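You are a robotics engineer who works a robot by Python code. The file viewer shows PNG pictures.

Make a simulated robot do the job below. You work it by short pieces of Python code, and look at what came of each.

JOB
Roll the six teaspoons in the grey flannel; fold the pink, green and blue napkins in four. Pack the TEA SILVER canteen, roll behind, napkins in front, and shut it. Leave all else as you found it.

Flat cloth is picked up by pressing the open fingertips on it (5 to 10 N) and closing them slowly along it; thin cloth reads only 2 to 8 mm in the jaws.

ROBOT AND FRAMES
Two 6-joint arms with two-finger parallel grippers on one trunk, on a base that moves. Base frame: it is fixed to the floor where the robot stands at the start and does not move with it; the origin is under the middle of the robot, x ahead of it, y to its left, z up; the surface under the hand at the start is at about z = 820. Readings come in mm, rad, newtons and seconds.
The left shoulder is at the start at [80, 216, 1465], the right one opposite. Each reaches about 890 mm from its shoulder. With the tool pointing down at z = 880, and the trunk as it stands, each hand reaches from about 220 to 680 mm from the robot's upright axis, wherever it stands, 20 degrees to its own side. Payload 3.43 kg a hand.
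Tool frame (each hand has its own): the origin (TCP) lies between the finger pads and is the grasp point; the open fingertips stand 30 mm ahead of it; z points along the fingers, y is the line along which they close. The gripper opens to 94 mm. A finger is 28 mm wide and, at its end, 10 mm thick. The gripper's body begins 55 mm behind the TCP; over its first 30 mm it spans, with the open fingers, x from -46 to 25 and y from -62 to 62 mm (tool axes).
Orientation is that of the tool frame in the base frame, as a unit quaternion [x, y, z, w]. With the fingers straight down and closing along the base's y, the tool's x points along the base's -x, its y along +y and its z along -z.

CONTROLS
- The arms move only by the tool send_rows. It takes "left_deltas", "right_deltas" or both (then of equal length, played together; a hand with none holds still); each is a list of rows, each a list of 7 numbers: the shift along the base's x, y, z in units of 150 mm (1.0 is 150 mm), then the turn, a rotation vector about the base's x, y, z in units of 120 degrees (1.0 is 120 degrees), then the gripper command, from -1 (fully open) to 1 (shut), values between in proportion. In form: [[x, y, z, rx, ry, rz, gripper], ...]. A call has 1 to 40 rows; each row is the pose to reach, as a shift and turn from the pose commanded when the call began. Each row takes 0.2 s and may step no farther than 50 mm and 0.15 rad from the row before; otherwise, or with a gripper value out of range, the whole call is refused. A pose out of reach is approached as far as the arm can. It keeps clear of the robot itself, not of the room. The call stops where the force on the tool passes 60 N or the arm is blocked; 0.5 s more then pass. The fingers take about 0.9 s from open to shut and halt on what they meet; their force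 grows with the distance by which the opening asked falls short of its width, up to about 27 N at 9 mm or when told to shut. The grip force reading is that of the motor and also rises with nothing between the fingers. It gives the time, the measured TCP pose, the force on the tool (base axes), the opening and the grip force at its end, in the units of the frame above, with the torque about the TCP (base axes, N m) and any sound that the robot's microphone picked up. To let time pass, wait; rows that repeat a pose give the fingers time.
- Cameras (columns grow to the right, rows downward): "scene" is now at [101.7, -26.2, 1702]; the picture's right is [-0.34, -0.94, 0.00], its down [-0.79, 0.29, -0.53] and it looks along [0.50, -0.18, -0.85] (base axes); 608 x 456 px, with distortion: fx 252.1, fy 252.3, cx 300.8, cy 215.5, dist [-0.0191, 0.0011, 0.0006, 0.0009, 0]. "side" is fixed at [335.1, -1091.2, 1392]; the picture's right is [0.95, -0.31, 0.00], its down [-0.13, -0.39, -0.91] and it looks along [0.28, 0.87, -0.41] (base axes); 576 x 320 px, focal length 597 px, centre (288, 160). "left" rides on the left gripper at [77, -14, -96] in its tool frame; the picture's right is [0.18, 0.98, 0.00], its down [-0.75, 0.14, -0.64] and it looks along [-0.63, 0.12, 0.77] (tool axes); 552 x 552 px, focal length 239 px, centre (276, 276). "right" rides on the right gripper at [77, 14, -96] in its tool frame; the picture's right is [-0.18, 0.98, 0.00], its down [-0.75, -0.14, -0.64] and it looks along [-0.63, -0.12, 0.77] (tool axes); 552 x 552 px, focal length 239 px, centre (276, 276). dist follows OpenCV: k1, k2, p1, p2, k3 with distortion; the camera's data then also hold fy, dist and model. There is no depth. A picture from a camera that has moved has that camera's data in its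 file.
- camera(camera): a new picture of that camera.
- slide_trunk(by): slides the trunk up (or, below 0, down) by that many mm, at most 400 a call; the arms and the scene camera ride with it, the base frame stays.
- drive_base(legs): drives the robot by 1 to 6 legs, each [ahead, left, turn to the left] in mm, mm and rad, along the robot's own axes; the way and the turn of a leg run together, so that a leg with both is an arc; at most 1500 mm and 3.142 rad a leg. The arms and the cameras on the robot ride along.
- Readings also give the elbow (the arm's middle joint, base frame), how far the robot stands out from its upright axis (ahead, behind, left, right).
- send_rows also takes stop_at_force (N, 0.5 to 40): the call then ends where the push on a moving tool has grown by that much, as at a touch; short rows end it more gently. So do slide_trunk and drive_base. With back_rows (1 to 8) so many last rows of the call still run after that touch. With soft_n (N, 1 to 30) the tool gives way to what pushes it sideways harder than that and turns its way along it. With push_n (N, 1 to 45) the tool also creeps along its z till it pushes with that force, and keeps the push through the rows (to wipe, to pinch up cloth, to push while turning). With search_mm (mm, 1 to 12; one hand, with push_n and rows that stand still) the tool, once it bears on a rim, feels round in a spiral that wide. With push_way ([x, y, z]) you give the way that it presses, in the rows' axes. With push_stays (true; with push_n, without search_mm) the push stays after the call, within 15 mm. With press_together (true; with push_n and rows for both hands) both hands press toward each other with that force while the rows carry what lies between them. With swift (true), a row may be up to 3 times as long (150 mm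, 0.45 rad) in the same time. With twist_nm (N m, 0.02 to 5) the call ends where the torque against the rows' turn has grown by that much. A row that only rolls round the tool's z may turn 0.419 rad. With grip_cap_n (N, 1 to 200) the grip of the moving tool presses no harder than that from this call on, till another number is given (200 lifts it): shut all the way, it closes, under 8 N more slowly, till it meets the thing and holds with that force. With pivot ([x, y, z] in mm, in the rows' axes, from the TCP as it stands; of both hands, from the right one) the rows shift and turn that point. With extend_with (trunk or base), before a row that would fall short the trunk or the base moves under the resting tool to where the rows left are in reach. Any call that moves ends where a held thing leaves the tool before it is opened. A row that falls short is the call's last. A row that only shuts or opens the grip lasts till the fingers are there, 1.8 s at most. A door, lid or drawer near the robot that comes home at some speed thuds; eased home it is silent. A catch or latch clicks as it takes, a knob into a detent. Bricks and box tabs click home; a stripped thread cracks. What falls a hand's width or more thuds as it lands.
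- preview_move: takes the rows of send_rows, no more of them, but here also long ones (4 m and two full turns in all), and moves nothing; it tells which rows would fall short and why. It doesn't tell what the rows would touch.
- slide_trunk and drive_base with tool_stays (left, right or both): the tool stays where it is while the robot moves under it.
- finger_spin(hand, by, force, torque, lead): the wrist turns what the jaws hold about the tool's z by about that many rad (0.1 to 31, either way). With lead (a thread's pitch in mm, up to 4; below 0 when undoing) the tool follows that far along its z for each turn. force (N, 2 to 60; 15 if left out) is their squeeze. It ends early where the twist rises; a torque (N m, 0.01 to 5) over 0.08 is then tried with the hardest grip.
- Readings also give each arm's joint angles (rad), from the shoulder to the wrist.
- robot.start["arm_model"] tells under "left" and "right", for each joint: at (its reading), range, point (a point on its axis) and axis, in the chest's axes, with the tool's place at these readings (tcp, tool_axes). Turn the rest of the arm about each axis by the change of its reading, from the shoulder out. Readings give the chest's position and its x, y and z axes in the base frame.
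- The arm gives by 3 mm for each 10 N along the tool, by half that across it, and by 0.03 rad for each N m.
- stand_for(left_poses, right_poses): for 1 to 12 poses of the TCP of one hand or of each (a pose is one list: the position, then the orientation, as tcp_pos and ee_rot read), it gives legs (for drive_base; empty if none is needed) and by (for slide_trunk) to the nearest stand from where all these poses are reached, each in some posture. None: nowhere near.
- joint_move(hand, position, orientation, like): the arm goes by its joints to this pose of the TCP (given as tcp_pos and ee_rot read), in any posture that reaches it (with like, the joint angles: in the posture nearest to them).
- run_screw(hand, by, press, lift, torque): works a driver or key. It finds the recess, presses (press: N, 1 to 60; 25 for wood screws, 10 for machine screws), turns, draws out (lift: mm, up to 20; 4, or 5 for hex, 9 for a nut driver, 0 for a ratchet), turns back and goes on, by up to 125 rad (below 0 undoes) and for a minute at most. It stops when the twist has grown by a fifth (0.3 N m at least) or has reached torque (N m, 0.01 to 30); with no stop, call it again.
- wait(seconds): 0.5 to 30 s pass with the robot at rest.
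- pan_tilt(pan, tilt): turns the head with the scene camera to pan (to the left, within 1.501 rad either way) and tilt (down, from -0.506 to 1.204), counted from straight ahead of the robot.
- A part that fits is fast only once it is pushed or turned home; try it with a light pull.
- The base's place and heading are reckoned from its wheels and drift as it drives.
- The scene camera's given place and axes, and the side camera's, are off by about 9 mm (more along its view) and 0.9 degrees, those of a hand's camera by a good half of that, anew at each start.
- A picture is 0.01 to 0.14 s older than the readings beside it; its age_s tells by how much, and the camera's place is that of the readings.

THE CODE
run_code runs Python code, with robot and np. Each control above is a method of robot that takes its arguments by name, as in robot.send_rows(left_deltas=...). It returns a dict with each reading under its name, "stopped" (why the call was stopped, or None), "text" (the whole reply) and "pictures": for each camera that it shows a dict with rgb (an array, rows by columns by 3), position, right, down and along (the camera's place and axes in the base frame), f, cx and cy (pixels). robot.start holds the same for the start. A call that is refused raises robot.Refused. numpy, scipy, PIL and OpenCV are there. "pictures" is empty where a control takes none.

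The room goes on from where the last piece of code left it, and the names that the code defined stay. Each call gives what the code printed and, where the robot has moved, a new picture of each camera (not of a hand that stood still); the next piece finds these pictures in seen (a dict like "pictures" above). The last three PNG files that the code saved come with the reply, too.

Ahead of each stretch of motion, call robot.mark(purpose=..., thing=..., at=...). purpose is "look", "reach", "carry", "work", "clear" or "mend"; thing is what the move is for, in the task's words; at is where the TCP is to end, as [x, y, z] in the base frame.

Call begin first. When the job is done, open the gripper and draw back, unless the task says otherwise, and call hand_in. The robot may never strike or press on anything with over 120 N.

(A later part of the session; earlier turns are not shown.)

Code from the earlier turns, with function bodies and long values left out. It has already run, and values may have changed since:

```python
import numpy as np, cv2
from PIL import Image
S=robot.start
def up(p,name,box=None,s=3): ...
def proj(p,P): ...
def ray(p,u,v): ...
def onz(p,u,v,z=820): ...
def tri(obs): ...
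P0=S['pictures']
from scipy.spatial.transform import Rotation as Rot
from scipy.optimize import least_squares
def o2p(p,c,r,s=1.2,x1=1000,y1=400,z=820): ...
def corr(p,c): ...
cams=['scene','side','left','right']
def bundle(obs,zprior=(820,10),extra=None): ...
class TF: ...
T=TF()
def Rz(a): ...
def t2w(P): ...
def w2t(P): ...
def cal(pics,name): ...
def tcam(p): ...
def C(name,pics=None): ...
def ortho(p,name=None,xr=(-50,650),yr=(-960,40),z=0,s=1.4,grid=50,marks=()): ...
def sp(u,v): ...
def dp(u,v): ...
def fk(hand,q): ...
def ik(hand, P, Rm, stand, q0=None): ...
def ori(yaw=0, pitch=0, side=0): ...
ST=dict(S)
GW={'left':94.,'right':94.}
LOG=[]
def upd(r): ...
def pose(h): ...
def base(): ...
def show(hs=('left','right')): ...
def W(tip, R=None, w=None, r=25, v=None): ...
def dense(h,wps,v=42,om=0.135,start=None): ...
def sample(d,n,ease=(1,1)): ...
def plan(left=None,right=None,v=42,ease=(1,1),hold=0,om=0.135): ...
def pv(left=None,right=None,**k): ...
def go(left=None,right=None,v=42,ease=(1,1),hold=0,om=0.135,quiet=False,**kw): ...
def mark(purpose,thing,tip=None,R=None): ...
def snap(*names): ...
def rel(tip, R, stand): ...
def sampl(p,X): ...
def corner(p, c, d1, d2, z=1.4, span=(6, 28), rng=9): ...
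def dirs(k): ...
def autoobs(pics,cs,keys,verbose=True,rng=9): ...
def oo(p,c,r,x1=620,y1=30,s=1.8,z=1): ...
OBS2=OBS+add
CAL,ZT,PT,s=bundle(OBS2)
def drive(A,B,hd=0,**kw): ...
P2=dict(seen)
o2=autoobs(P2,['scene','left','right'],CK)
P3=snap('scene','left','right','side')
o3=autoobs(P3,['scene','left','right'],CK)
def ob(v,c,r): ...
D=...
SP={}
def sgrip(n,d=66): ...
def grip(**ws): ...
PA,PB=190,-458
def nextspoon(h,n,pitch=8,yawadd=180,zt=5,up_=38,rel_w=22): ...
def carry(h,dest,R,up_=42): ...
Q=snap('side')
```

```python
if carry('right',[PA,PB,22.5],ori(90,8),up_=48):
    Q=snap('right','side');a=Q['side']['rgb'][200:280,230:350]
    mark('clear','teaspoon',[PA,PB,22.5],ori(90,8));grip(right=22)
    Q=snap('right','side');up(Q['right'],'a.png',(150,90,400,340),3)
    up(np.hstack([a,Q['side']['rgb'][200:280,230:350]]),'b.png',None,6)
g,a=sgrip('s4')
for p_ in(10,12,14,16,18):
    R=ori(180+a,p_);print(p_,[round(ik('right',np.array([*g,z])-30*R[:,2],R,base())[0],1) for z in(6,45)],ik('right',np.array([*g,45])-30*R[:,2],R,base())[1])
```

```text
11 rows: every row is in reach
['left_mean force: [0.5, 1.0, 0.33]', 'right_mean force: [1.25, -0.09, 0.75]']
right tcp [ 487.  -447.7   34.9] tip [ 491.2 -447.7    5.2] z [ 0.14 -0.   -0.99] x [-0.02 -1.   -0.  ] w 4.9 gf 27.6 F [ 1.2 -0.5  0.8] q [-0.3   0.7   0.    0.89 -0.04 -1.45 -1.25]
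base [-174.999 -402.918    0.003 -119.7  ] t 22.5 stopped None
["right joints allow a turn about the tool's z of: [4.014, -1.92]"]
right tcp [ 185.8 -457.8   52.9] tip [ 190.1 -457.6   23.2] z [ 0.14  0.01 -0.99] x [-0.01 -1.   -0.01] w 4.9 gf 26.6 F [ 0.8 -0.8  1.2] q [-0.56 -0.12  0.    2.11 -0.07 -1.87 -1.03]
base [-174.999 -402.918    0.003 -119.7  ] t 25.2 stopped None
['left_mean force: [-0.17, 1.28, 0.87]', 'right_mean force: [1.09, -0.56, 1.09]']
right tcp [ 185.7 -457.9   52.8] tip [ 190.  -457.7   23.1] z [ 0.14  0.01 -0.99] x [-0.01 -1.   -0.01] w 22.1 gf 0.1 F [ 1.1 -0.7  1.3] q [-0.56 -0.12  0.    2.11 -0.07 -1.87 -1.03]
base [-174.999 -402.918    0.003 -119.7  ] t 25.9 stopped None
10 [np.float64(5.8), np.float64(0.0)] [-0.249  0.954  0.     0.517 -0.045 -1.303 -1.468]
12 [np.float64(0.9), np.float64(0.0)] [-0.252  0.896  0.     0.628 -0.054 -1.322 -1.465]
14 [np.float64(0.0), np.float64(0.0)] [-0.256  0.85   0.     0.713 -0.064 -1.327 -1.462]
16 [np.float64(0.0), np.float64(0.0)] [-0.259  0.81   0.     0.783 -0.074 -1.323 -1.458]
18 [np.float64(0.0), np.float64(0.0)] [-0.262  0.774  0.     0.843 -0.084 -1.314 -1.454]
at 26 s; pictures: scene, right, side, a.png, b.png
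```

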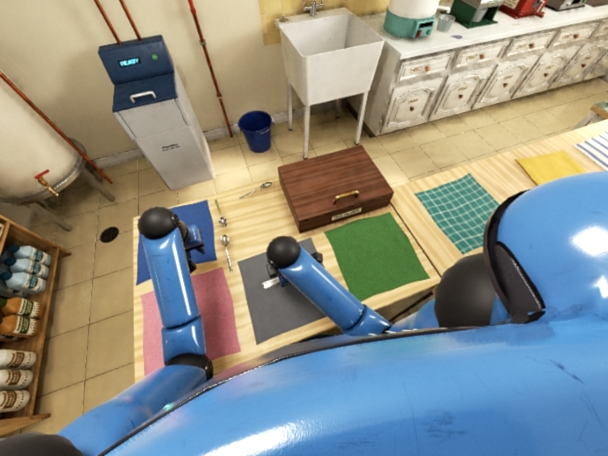

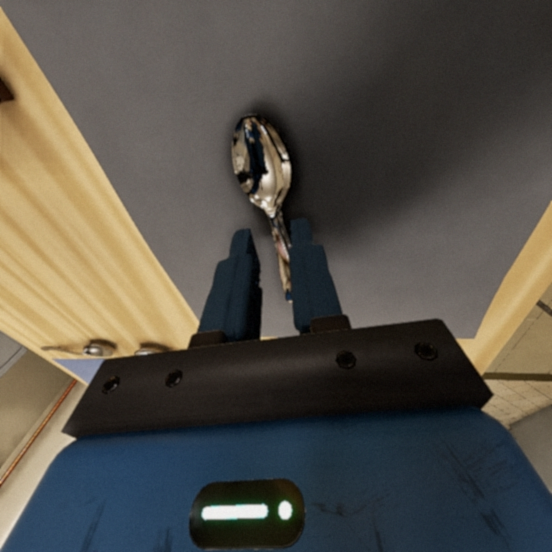

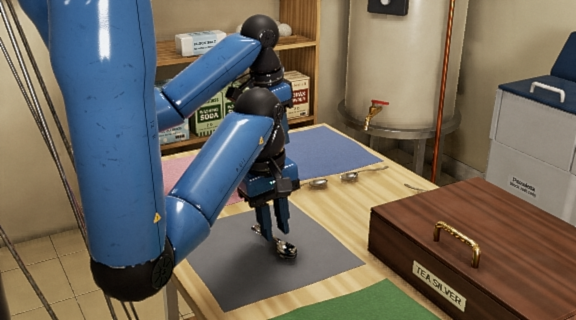

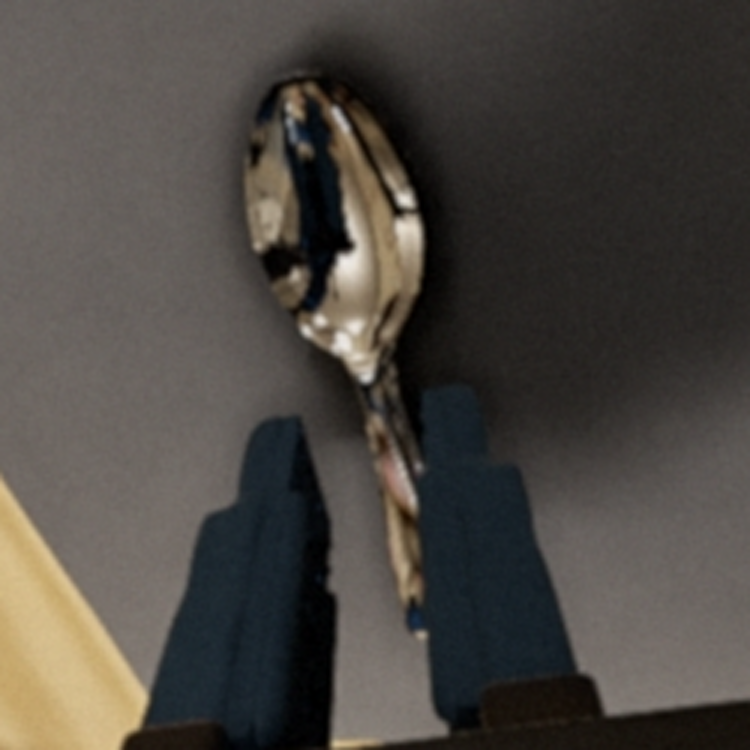

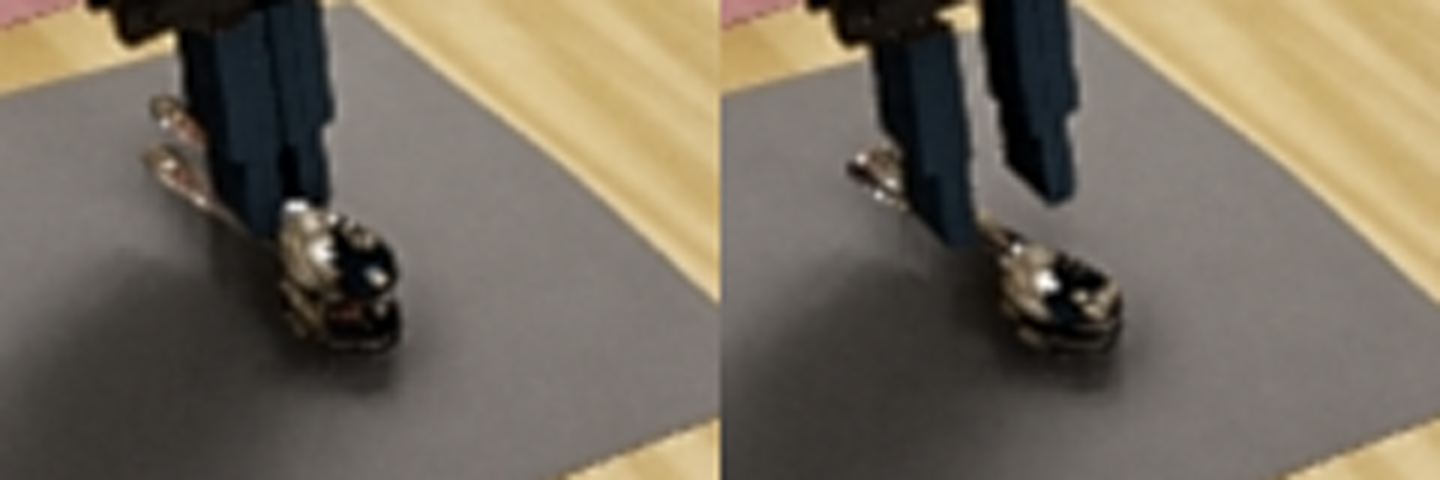

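```python
nextspoon('right','s4',pitch=14,zt=6.3,up_=46)
Q=snap('right','side','scene');up(Q['right'],'a.png',(150,90,400,340),3);up(Q['side'],'b.png',(230,200,350,280),8)
```

```text
12 rows: every row is in reach
["right joints allow a turn about the tool's z of: [4.363, -1.571]"]
right tcp [ 548.8 -461.6   34.9] tip [ 556.  -461.7    5.8] z [ 0.24 -0.   -0.97] x [ 0.16 -0.99  0.04] w 25.0 gf 0.0 F [-0.1 -1.1  0.8] q [-0.26  0.94  0.    0.42 -0.07 -1.12 -1.46]
base [-175.02  -403.016    0.003 -119.7  ] t 28.7 stopped None
at 29 s; pictures: scene, right, side, a.png, b.png
```

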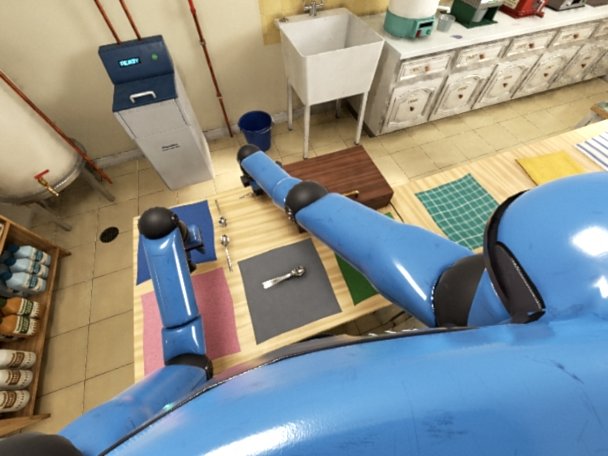

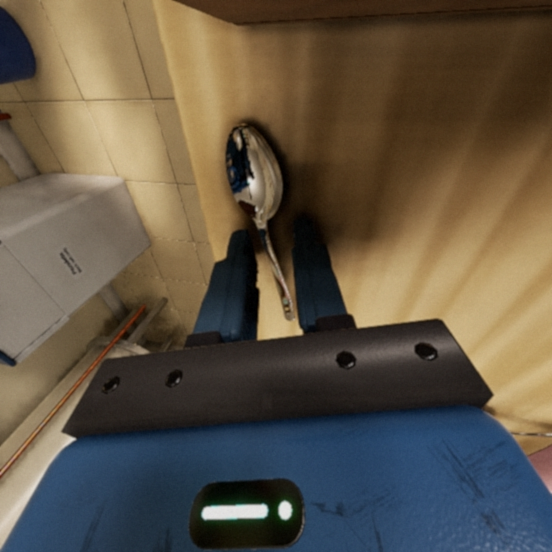

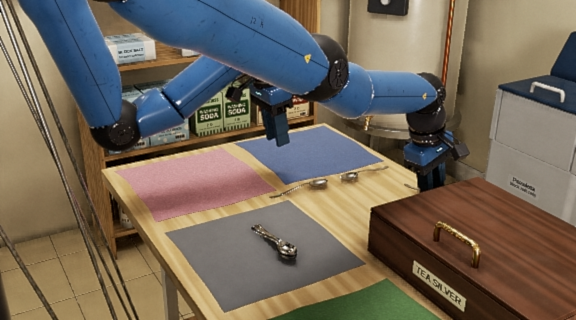

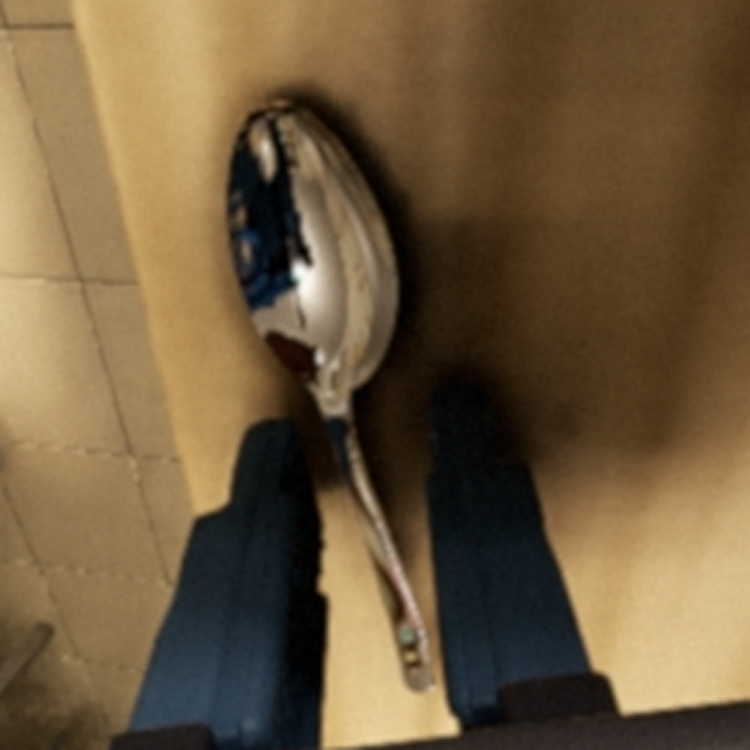

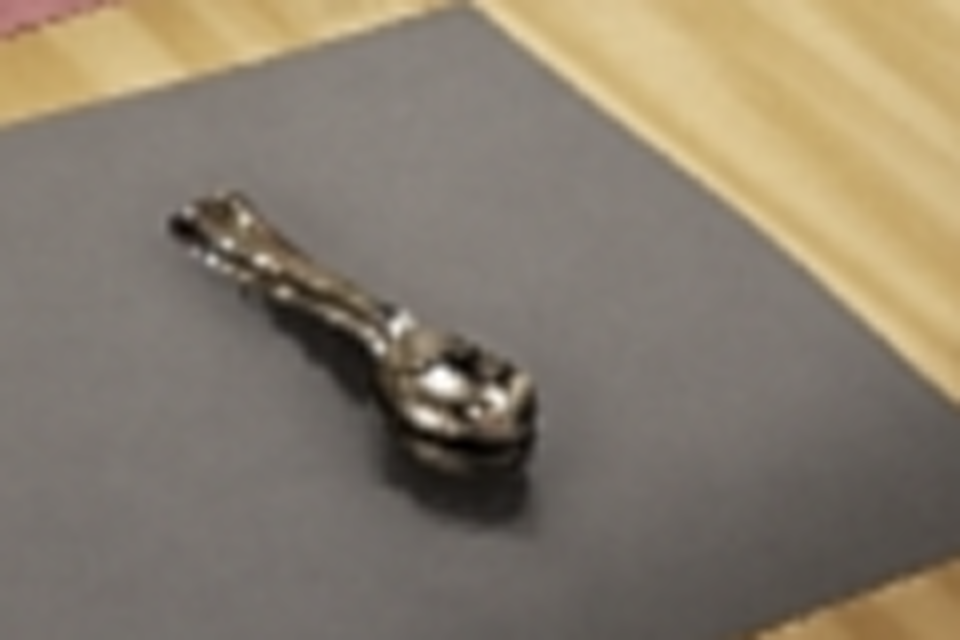

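```python
if carry('right',[PA+1,PB,27],ori(90,14),up_=50):
    Q=snap('right','side');a=Q['side']['rgb'][200:280,230:350]
    up(Q['right'],'a.png',(150,90,400,340),3);up(a,'b.png',None,8)
```

```text
12 rows: every row is in reach
['left_mean force: [-0.16, 0.41, 0.56]', 'right_mean force: [0.43, -1.49, 1.18]']
right tcp [ 548.3 -461.    34.6] tip [ 555.5 -461.1    5.5] z [ 0.24 -0.   -0.97] x [ 0.16 -0.99  0.04] w 4.9 gf 26.7 F [ 0.2 -1.7  1.1] q [-0.26  0.93  0.    0.43 -0.07 -1.13 -1.46]
base [-174.999 -402.918    0.003 -119.7  ] t 29.4 stopped None
["right joints allow a turn about the tool's z of: [4.014, -1.92]"]
right tcp [ 183.6 -458.4   56.7] tip [ 190.9 -458.4   27.6] z [ 0.24  0.   -0.97] x [-0. -1. -0.] w 4.9 gf 27.1 F [ 1.2 -0.7  0. ] q [-0.6  -0.18  0.    2.16 -0.14 -1.78 -1.01]
base [-174.999 -402.918    0.003 -119.7  ] t 32.4 stopped None
at 32 s; pictures: scene, right, side, a.png, b.png
```

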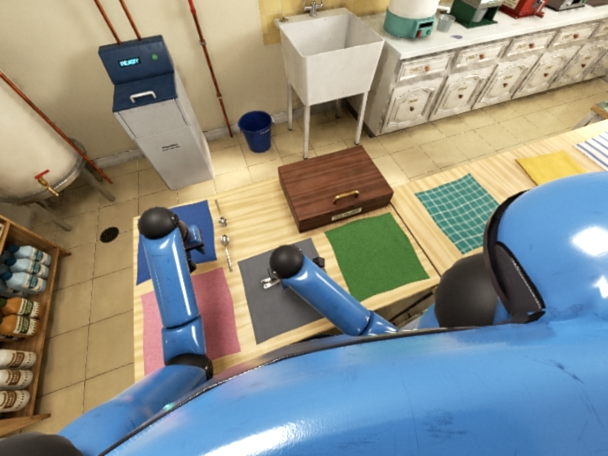

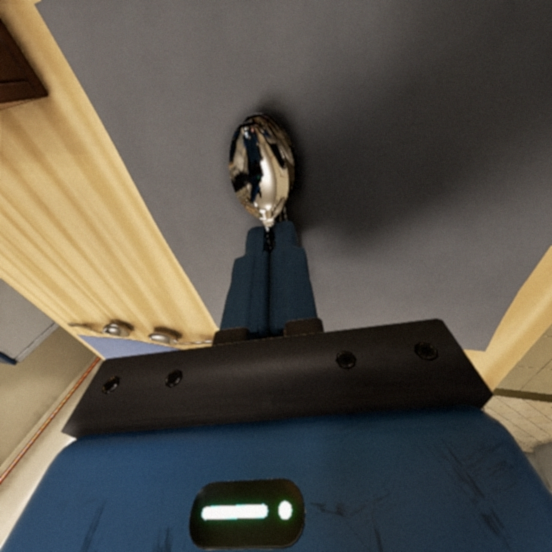

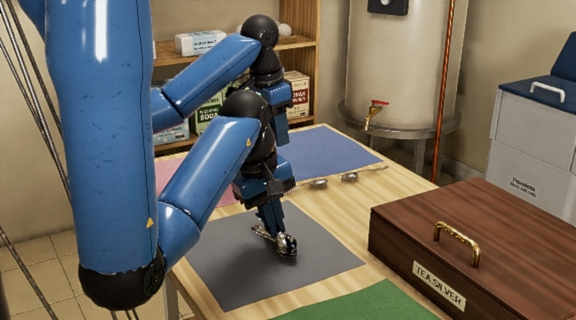

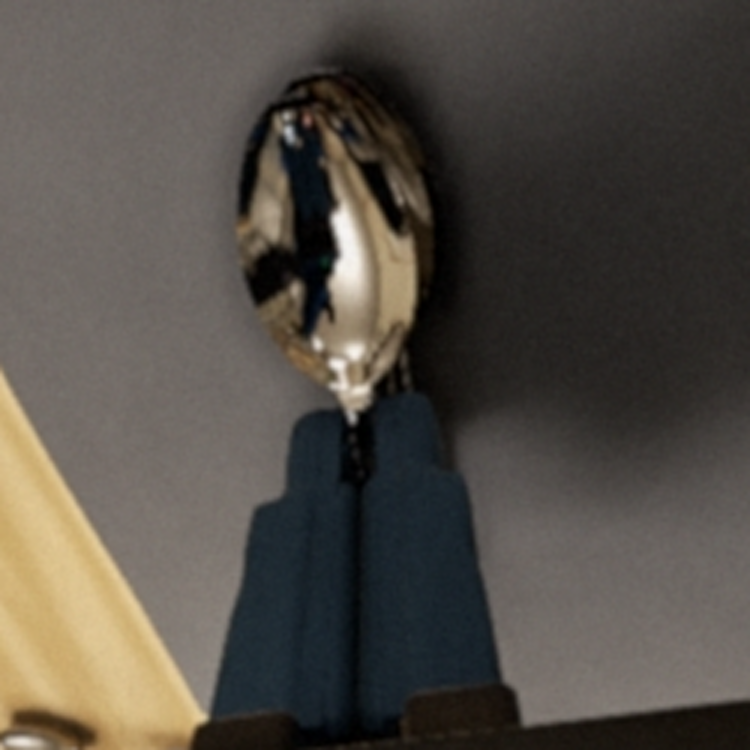

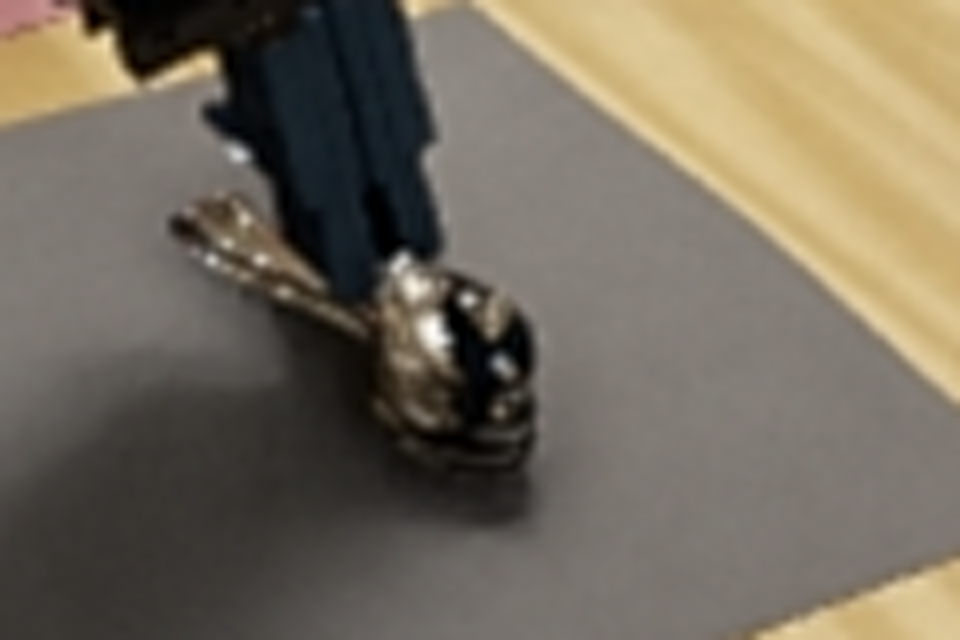

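```python
mark('clear','teaspoon',[PA,PB,27],ori(90,14));grip(right=22)
Q4=snap('right','side');up(Q4['right'],'a.png',(150,90,400,340),3)
g,a=sgrip('s5');R=ori(a,0);print(g,a)
wl=[W([g[0]-2,g[1],38],R,24,r=18),W([*g,3.5],R,24,v=22)]
wr=[W([196,-462,62],r=25),W([262,-640,70],ori(90,12),44)]
r=pv(wl,wr)
if 'every row' in r['text']:
    mark('reach','teaspoon',[*g,3.5],R);go(wl,wr)
    Q=snap('left','right','side');up(Q['side'],'b.png',(230,200,350,280),8);up(Q['left'],'c.png',(150,90,400,340),3)
```

```text
['left_mean force: [0.25, -0.55, 0.57]', 'right_mean force: [1.09, -0.51, -0.31]']
right tcp [ 183.9 -458.5   56.4] tip [ 191.1 -458.5   27.3] z [ 0.24  0.   -0.97] x [-0. -1. -0.] w 22.1 gf 0.1 F [ 0.9 -0.7 -0.3] q [-0.6  -0.18  0.    2.16 -0.14 -1.78 -1.01]
base [-174.999 -402.918    0.003 -119.7  ] t 33.2 stopped None
[ 336.352 -302.636] -0.9055540395276058
7 rows: every row is in reach
["left joints allow a turn about the tool's z of: [3.142, -2.618]", "right joints allow a turn about the tool's z of: [4.538, -1.222]"]
left tcp [ 335.8 -303.3   33.3] tip [ 335.8 -303.3    3.3] z [ 0.  0. -1.] x [-1.    0.01 -0.  ] w 23.4 gf 0.1 F [1.1 0.3 0.9] q [-0.27  0.27  0.    1.58 -0.   -1.86  0.26]
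right tcp [ 255.6 -639.8   99. ] tip [ 261.8 -639.7   69.6] z [ 0.21  0.   -0.98] x [-0. -1. -0.] w 45.0 gf 0.0 F [ 0.4 -0.1 -0.1] q [ 0.08 -0.04  0.    2.18  0.02 -1.93 -1.64]
base [-174.999 -402.918    0.003 -119.7  ] t 35.4 stopped None
at 35 s; pictures: scene, right, left, side, a.png, b.png, c.png
```

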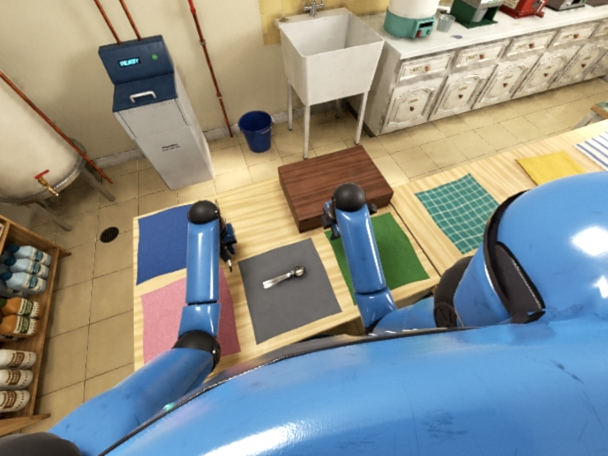

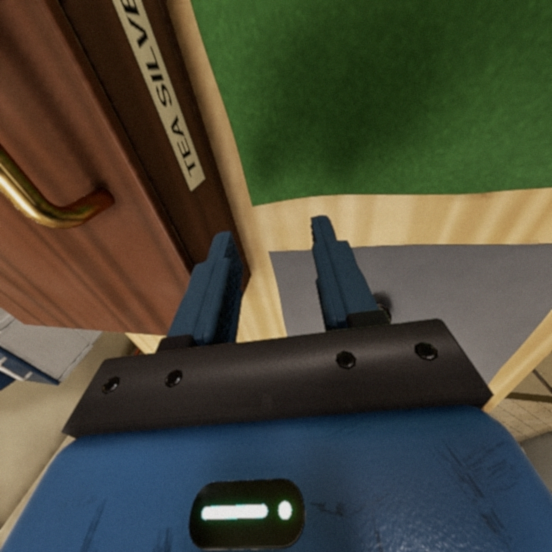

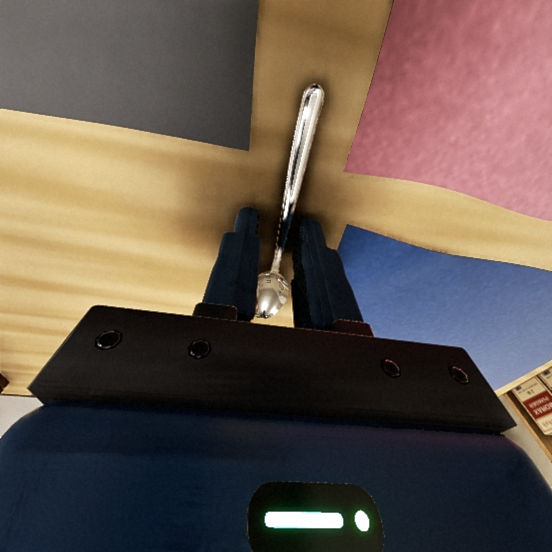

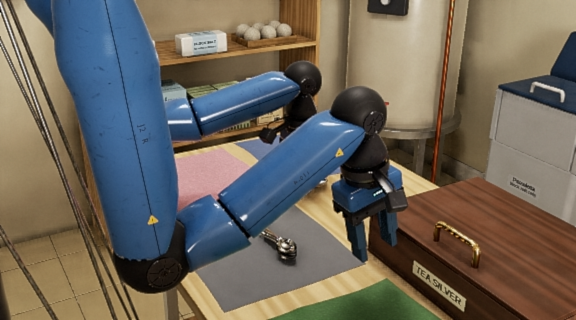

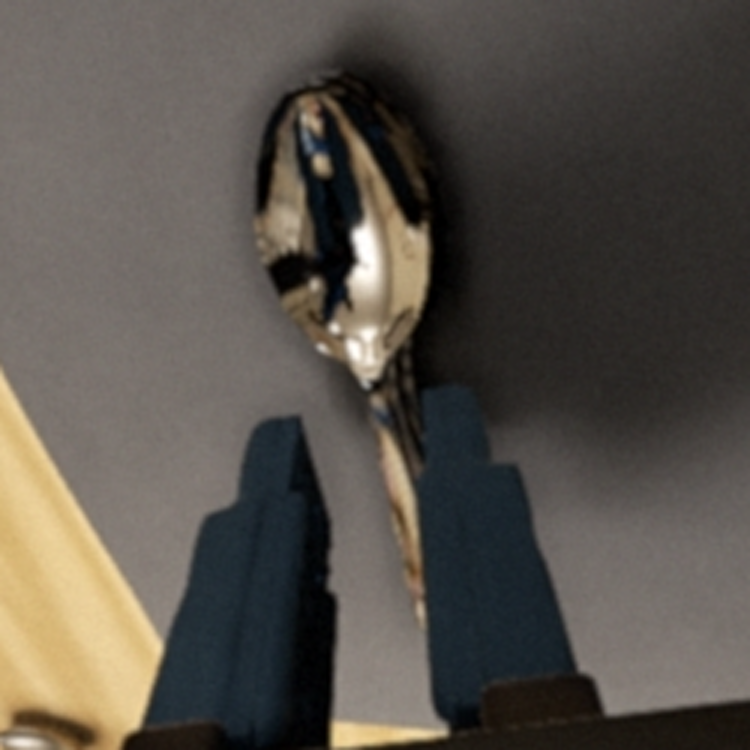

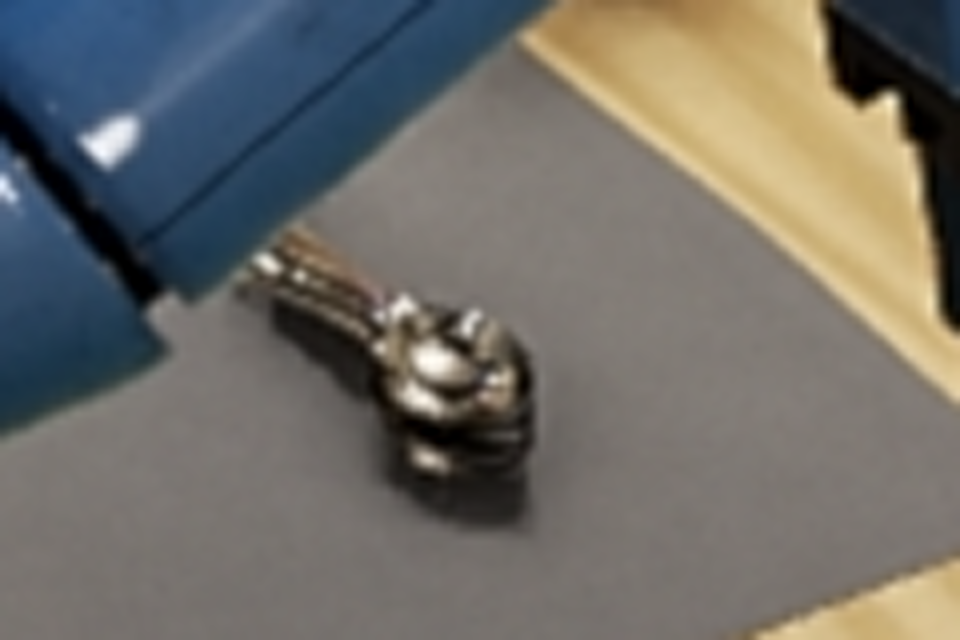

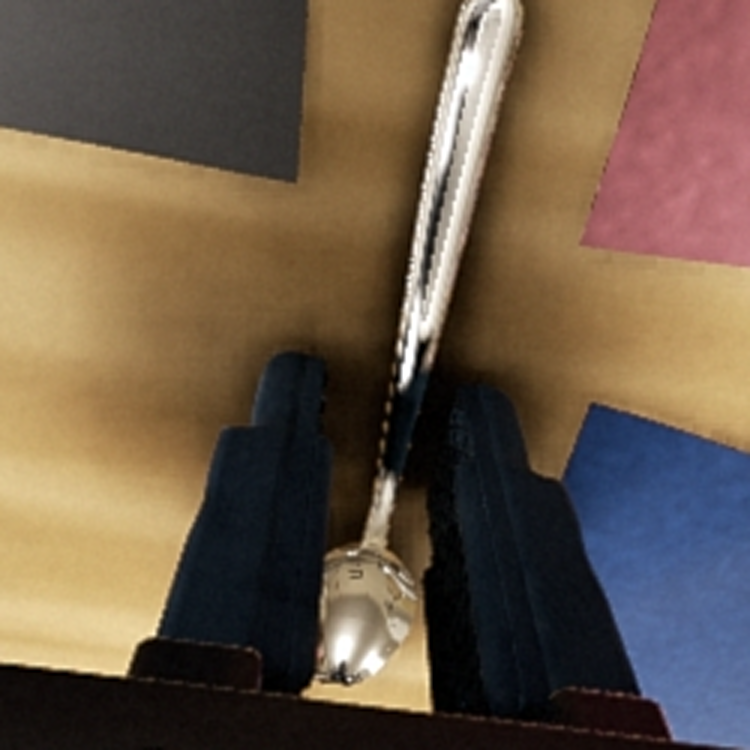

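```python
if carry('left',[PA+1,PB,29.5],ori(-90,10),up_=50):
    Q=snap('left','side','right');a=Q['side']['rgb'][200:280,230:350]
    up(Q['left'],'a.png',(150,90,400,340),3);up(a,'b.png',None,8)
```

```text
15 rows: every row is in reach
['left_mean force: [0.83, 0.52, 0.93]', 'right_mean force: [0.42, -0.02, -0.07]']
left tcp [ 336.1 -303.3   32.9] tip [ 336.1 -303.2    2.9] z [ 0.  0. -1.] x [-1.    0.01 -0.  ] w 5.2 gf 26.8 F [0.9 0.3 0.9] q [-0.27  0.27  0.    1.58 -0.   -1.86  0.26]
base [-174.999 -402.918    0.003 -119.7  ] t 36.2 stopped None
STOPPED stopped in row 8 (left hand): the held thing left the tool; the commanded pose is now the measured one
["left joints allow a turn about the tool's z of: [2.618, -3.142]", 'stopped in row 8 (left hand): the held thing left the tool; the commanded pose is now the measured one']
left tcp [ 264.8 -376.8   80.2] tip [ 267.2 -375.5   50.3] z [ 0.08  0.04 -1.  ] x [-0.73  0.68 -0.03] w 0.0 gf 18.6 F [-0.  -1.1  0.4] q [-0.52  0.17  0.    1.87 -0.08 -1.99 -0.26]
base [-175.02  -403.016    0.003 -119.7  ] t 38.1 stopped stopped in row 8 (left hand): the held thing left the tool; the commanded pose is now the measured one
at 38 s; pictures: scene, left, side, a.png, b.png
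```

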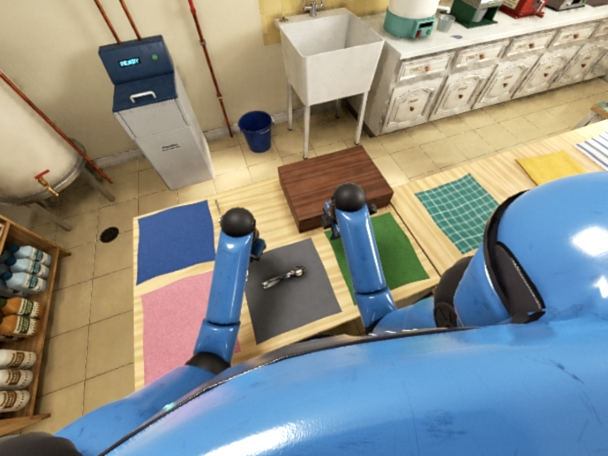

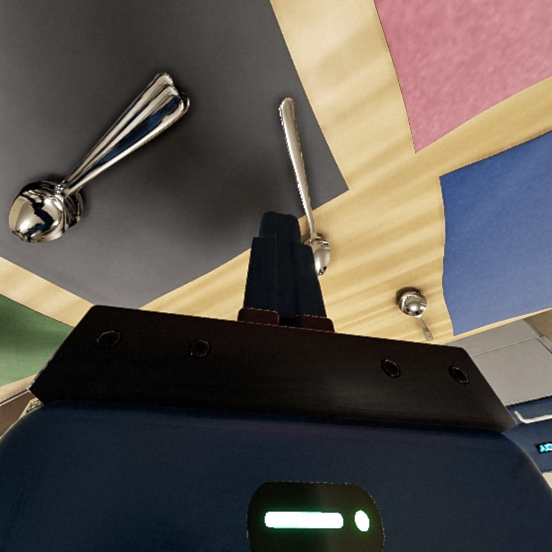

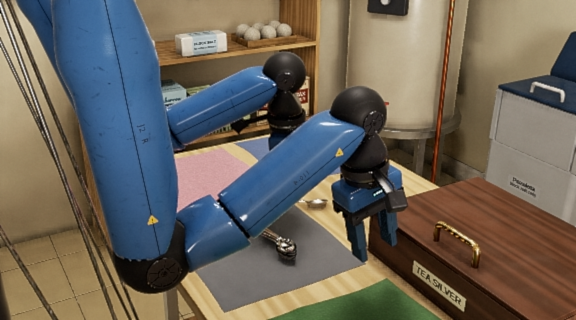

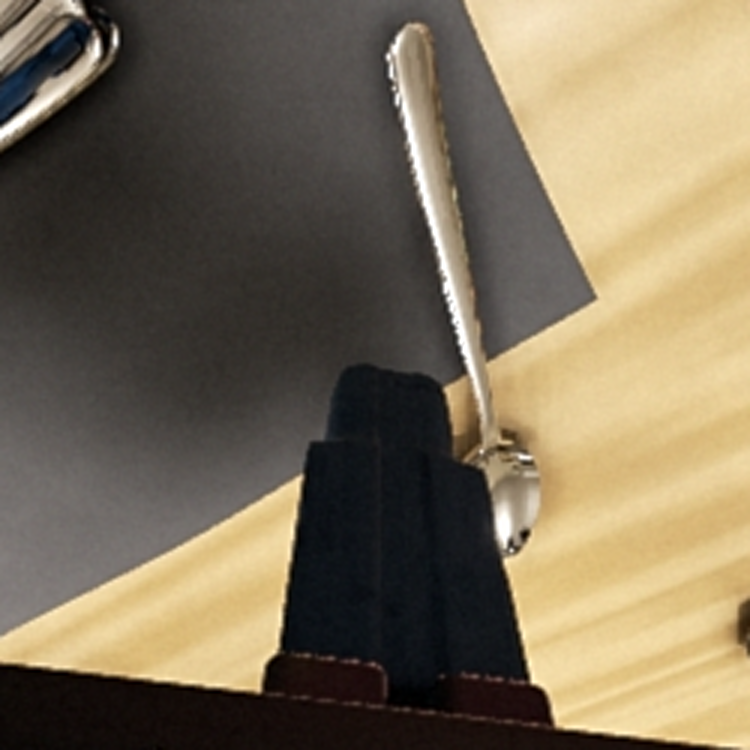

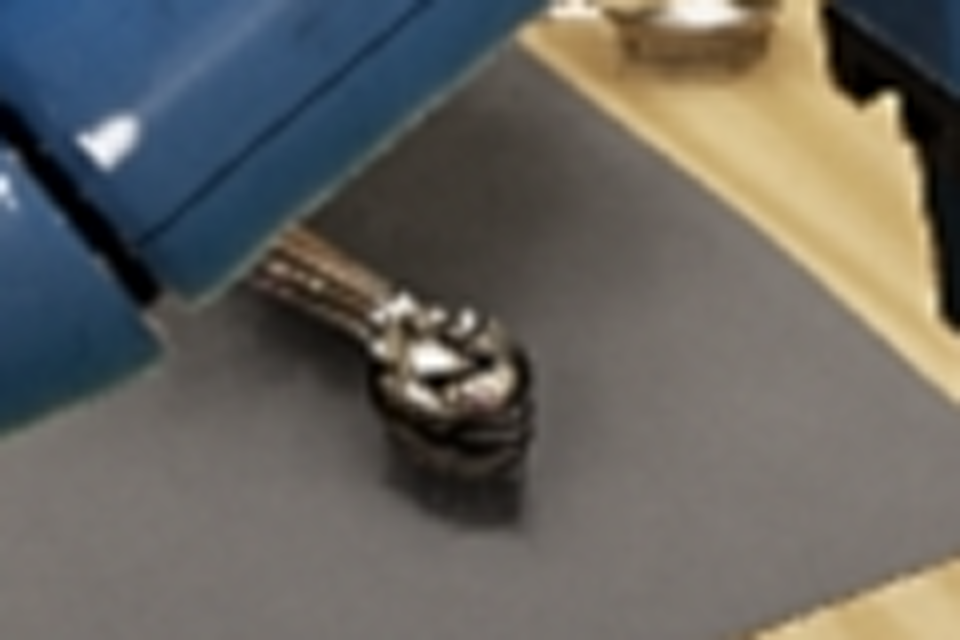

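```python
GW['left']=0
Q5=Q
pl=C('left',Q5)
ortho(pl,'a.png',xr=(130,420),yr=(-560,-260),z=8,s=4,grid=20)
def ap(u,v):return (150+u/3,90+v/3)
print(onz(pl,*ap(414,22),z=4),onz(pl,*ap(493,445),z=12),onz(pl,*ap(513,554),z=11.5))
# finger tip corners as the left camera should see them
def toolpts(h,pts):
    p,R=pose(h);return np.array([p+R@np.array(x,float) for x in pts])
print((proj(pl,toolpts('left',[(14,0,30),(14,10,30),(14,-10,30),(0,0,30)]))-[150,90])*3)
for st,pics,Tt in LOG[::-1]:
    if 'left' in pics and abs(st['left_width']-23.4)<1:
        pp=C('left',pics);p_=w2t(st['left_tcp_pos']);R_=Rz(T.th).T@Rot.from_quat(st['left_ee_rot']).as_matrix()
        print([ (R_.T@(onz(pp,*ap(*uv),z=z)-p_)).round(1) for uv,z in[((378,545),12),((342,684),11.5),((490,-8),2)]]);break
```

```text
[ 218.888 -335.242    4.   ] [ 307.512 -362.65    12.   ] [ 347.595 -374.791   11.5  ]
[[399.655 379.843]
 [451.916 389.247]
 [346.444 370.268]
 [384.927 444.108]]
[array([-19.1,   2.5,  21.3]), array([-64.4,   2.2,  21.8]), array([71.2,  0.7, 31.3])]
at 38 s; pictures: a.png
```

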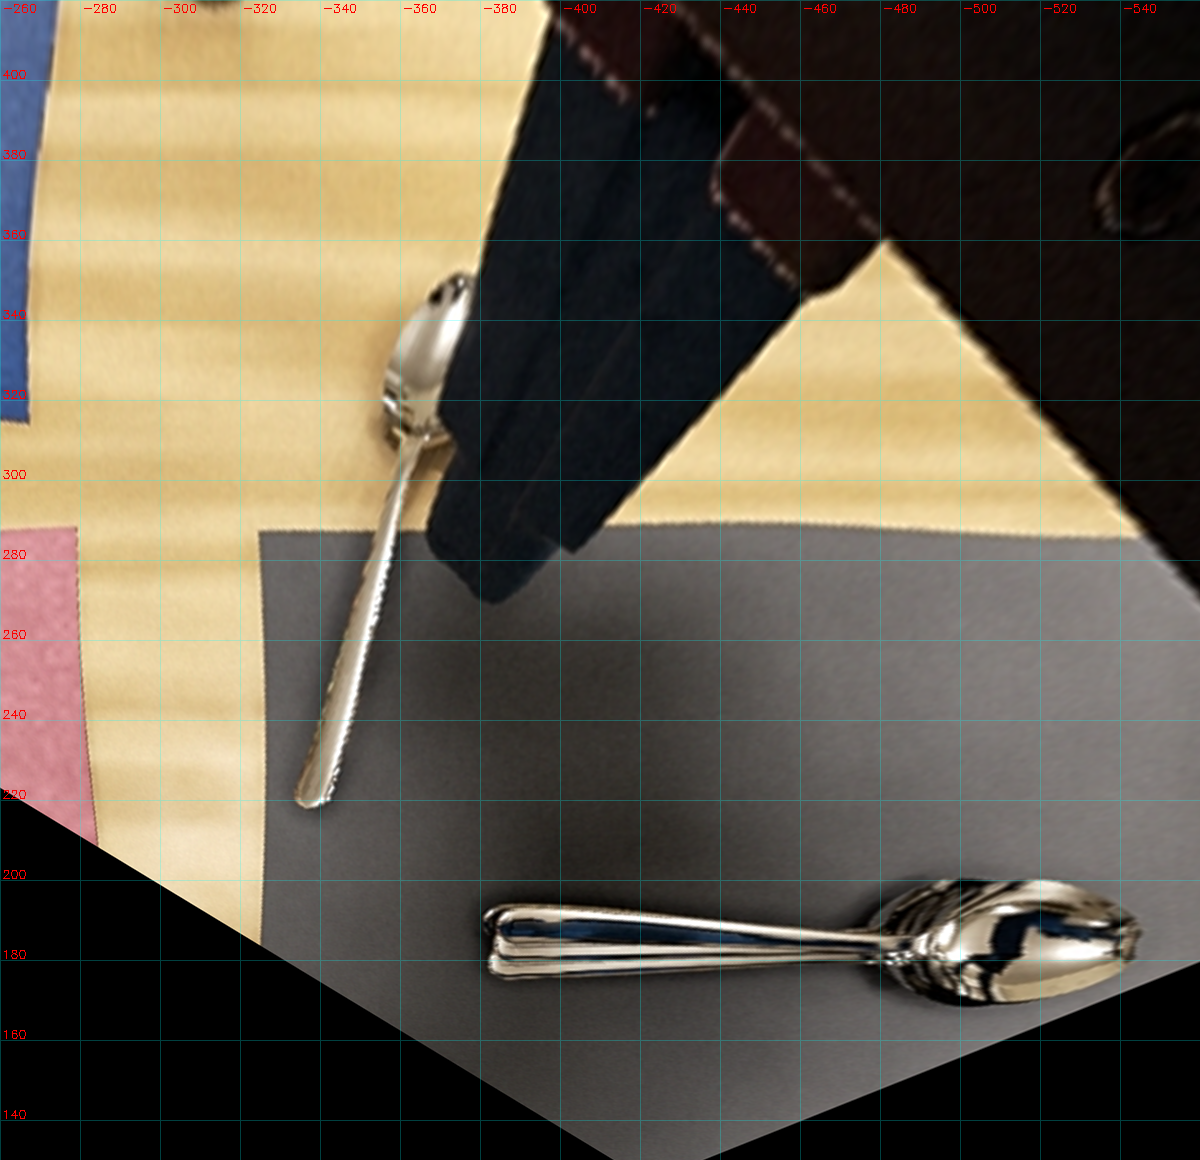

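```python
NOM={'left':dict(position=np.array([77,-14,-96.]),right=np.array([.18,.98,0]),down=np.array([-.75,.14,-.64]),along=np.array([-.63,.12,.77]))}
def toolcam(h):
    p=S['pictures'][h];R=Rot.from_quat(S[h+'_ee_rot']).as_matrix();o=np.array(S[h+'_tcp_pos'])
    st,pics=None,None
    L=[]
    for st,pics,_ in LOG:
        if h in pics:
            p=pics[h];R=Rot.from_quat(st[h+'_ee_rot']).as_matrix();o=np.array(st[h+'_tcp_pos'])
            L.append([(p['position']-o)@R]+[p[k]@R for k in('right','down','along')])
    L=np.mean(L,0);q={k:p[k] for k in('f','cx','cy')};q.update(zip(('position','right','down','along'),L));return q
TC={h:toolcam(h) for h in('left','right')}
print(TC)
FOBS=[('left',np.array([14,0,30.]),np.array(ap(385,368))),('right',np.array([14,0,30.]),np.array(ap(360,402)))]
for h,X,uv in FOBS:print(h,proj(corr(TC[h],CAL[h]),X)-uv,proj(TC[h],X)-uv)
o5=autoobs(Q5,['left'],['fBL','pBR','bFR','bBR'])
Q5a=[p for st,p,_ in LOG if 'left' in p and abs(st['left_width']-23.4)<1][0]
o5+=autoobs(Q5a,['left','right'],['fBL','pBR','bFR','fBR','gBL'])
sob=[]
for s_,d in D.items():
    for k,o in d.items():
        if len(o)>=3 and k!='neck':
            for v,cr in o.items():
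                cam='left' if v[0]=='L' else 'right';sob.append((cam,(P2 if v[1]=='2' else P3)[cam],'_'+s_+k+'x',np.array(ob(v,*cr)[1:])))
OB1=o2+o3+o5+sob
def bundle2(obs_by_stand):
    obs=[(i,*o) for i,L in enumerate(obs_by_stand) for o in L]
    names=sorted({o[3] for o in obs});ns=len(obs_by_stand)
    X0=np.array([onz([o for o in obs if o[3]==n][0][2],*[o for o in obs if o[3]==n][0][4],z=822) for n in names])
    c0=np.array([600,-200,0])
    def res(v):
        Cc=v[:24].reshape(4,6);z=v[24];dr=np.r_[0,0,0,v[25:25+3*(ns-1)]].reshape(-1,3);X=v[25+3*(ns-1):].reshape(-1,3)
        r=[];cache={}
        for i,cam,p,k,uv in obs:
            x=X[names.index(k)]
            if cam!='side' and i>0: x=Rz(dr[i,2])@(x-c0)+c0+[dr[i,0],dr[i,1],0]
            if id(p) not in cache:cache[id(p)]=corr(p,Cc[cams.index(cam)])
            r+=list((proj(cache[id(p)],x)-uv)/0.7)
        for i,c in enumerate(cams):
            sp,sr=((6,0.009) if i<2 else (3,0.005))
            r+=list(Cc[i,:3]/np.array([sp,sp,sp*(2 if i<2 else 1.5)]))+list(Cc[i,3:]/sr)
        for h,Xt,uv in FOBS:r+=list((proj(corr(TC[h],Cc[cams.index(h)]),Xt)-uv)/np.array([.3,.7]))
        for n,x in zip(names,X):
            if not n.startswith('_'): r.append((x[2]-z-(0 if n[0] in 'tc' else 1.5))/0.5)
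        r.append((z-820)/ZSIG)
        return np.array(r)
    s=least_squares(res,np.r_[np.concatenate([CAL[c] for c in cams]),821,np.zeros(3*(ns-1)),X0.ravel()],loss='soft_l1',x_scale='jac',max_nfev=40)
    Cc=s.x[:24].reshape(4,6)
    return {c:Cc[i] for i,c in enumerate(cams)},s.x[24],dict(zip(names,s.x[25+3*(ns-1):].reshape(-1,3))),s.x[25:25+3*(ns-1)],s
ZSIG=5
CAL2,ZT2,PT2,dr,s=bundle2([OBS2,OB1]);print(CAL2,ZT2,dr,s.cost)
```

```text
{'left': {'f': 238.8, 'cx': 276.0, 'cy': 276.0, 'position': array([ 76.623, -13.821, -96.347]), 'right': array([ 0.186,  0.983, -0.001]), 'down': array([-0.754,  0.142, -0.641]), 'along': array([-0.63 ,  0.12 ,  0.767])}, 'right': {'f': 238.8, 'cx': 276.0, 'cy': 276.0, 'position': array([ 77.659,  14.83 , -97.095]), 'right': array([-0.183,  0.983, -0.001]), 'down': array([-0.753, -0.141, -0.643]), 'along': array([-0.632, -0.117,  0.766])}}
left [4.583 3.262] [0.82  8.209]
right [-3.31   1.193] [ 0.761 -2.245]
left bFR [-3.1  2.4] 0.26 | 

right fBR [-0.  -0.2] 0.36 | right gBL [-0.8 -0. ] 0.27 | 
{'scene': array([ -1.014,  -3.115, -19.966,   0.007,  -0.015,   0.007]), 'side': array([ 6.862, -2.566, -3.351, -0.003,  0.009, -0.006]), 'left': array([ 0.461,  3.174,  5.34 , -0.003,  0.001, -0.003]), 'right': array([-0.646, -2.166, -0.167, -0.006,  0.007,  0.008])} 819.4661688933629 [-1.176  3.173  0.   ] 36.695596705826205
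at 38 s; pictures: none, as the robot has not moved
```

```python
CAL=CAL2;PT=PT2;T.z=819.5
SIDE=tcam(cal(P0,'side'));PTT={k:w2t(v) for k,v in PT.items()}
T.o=Rz(dr[2])@(T.o-[600,-200,0])+[600,-200,0]+[dr[0],dr[1],0];T.th+=dr[2]
for k,v in PTT.items():print(k,v.round(1),end='; ')
print()
pl=C('left',Q5)
e,n_,t_=onz(pl,*ap(414,22),z=4),onz(pl,*ap(493,445),z=12),onz(pl,*ap(513,554),z=11.5);print(e,n_,t_,np.linalg.norm(t_-e))
SP['s5']=dict(end=e,neck=n_,tip=t_)
V={'L2':C('left',P2),'R2':C('right',P2),'L3':C('left',P3),'R3':C('right',P3)}
print('s6',onz(pl,428,339,z=2.5),onz(pl,409,288,z=11.5),PTT['_s6end'])
ortho(pl,'a.png',xr=(400,600),yr=(-400,-220),z=11,s=4,grid=20)
Image.fromarray(np.hstack([ortho(V[v],None,xr=(400,600),yr=(-360,-260),z=11,s=4,grid=20) for v in V])).save('b.png')
# pile: top bowl
sd=C('side',Q5)
print(tri([(pl,14,229),(sd,230+500/8,200+415/8)]),tri([(pl,62,186),(sd,230+400/8,200+305/8)]))
up(Q5['left'],'c.png',(0,50,220,270),4)
```

```text
_s1end [ 334.7 -376.7    2.6]; _s1endx [ 335.1 -376.5   -0.1]; _s1tipx [ 340.6 -515.3   10.8]; _s2end [ 417.7 -347.5    3.4]; _s2tipx [ 442.2 -484.7   11.9]; _s3endx [ 496.4 -377.1    2.6]; _s3tipx [ 493.5 -516.4   12.6]; _s4endx [ 547.6 -391.1    2.5]; _s4tipx [ 569.1 -528.5   12.3]; _s5end [ 266.  -302.4    2.7]; _s5tip [ 406.1 -304.9   12.1]; _s6end [ 573.  -303.9    4. ]; bBL [591.  -13.4   1.5]; bBR [ 588.6 -272.4    1.3]; bFL [327.9  -5.3   1.4]; bFR [ 324.7 -265.8    1.6]; cFL [ 322.5 -554.4    0.1]; fBL [ 295.7 -325.4    1.3]; fBR [ 293.9 -588.4    1.4]; fFL [  33.  -324.6    1.4]; fFR [  31.7 -586.5    1.5]; gBL [ 297.4 -637.5    1.4]; gBR [ 288.  -903.6    1.5]; gFR [  27.4 -890.9    1.5]; pBL [290.6 -18.2   1.5]; pBR [ 295.8 -278.9    1.6]; pFL [ 27.7 -19.9   1.4]; pFR [  33.  -281.2    1.3]; tBL [605.1   3.9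   0.1]; tFL [ 5.   3.8 -0. ]; tFR [   4.8 -922.    -0. ]; 
[ 222.583 -337.209    4.   ] [ 312.874 -365.222   12.   ] [ 353.736 -377.64    11.5  ] 137.4487493176688
s6 [ 567.6   -305.618    2.5  ] [ 425.311 -310.204   11.5  ] [ 572.998 -303.858    4.045]
(array([ 184.531, -525.01 ,   24.453]), [array([1.1, 1.5]), array([-0.6,  0.2])]) (array([ 187.246, -474.649,   22.712]), [array([3.2, 5.2]), array([-1.7,  0.5])])
at 38 s; pictures: a.png, b.png, c.png
```

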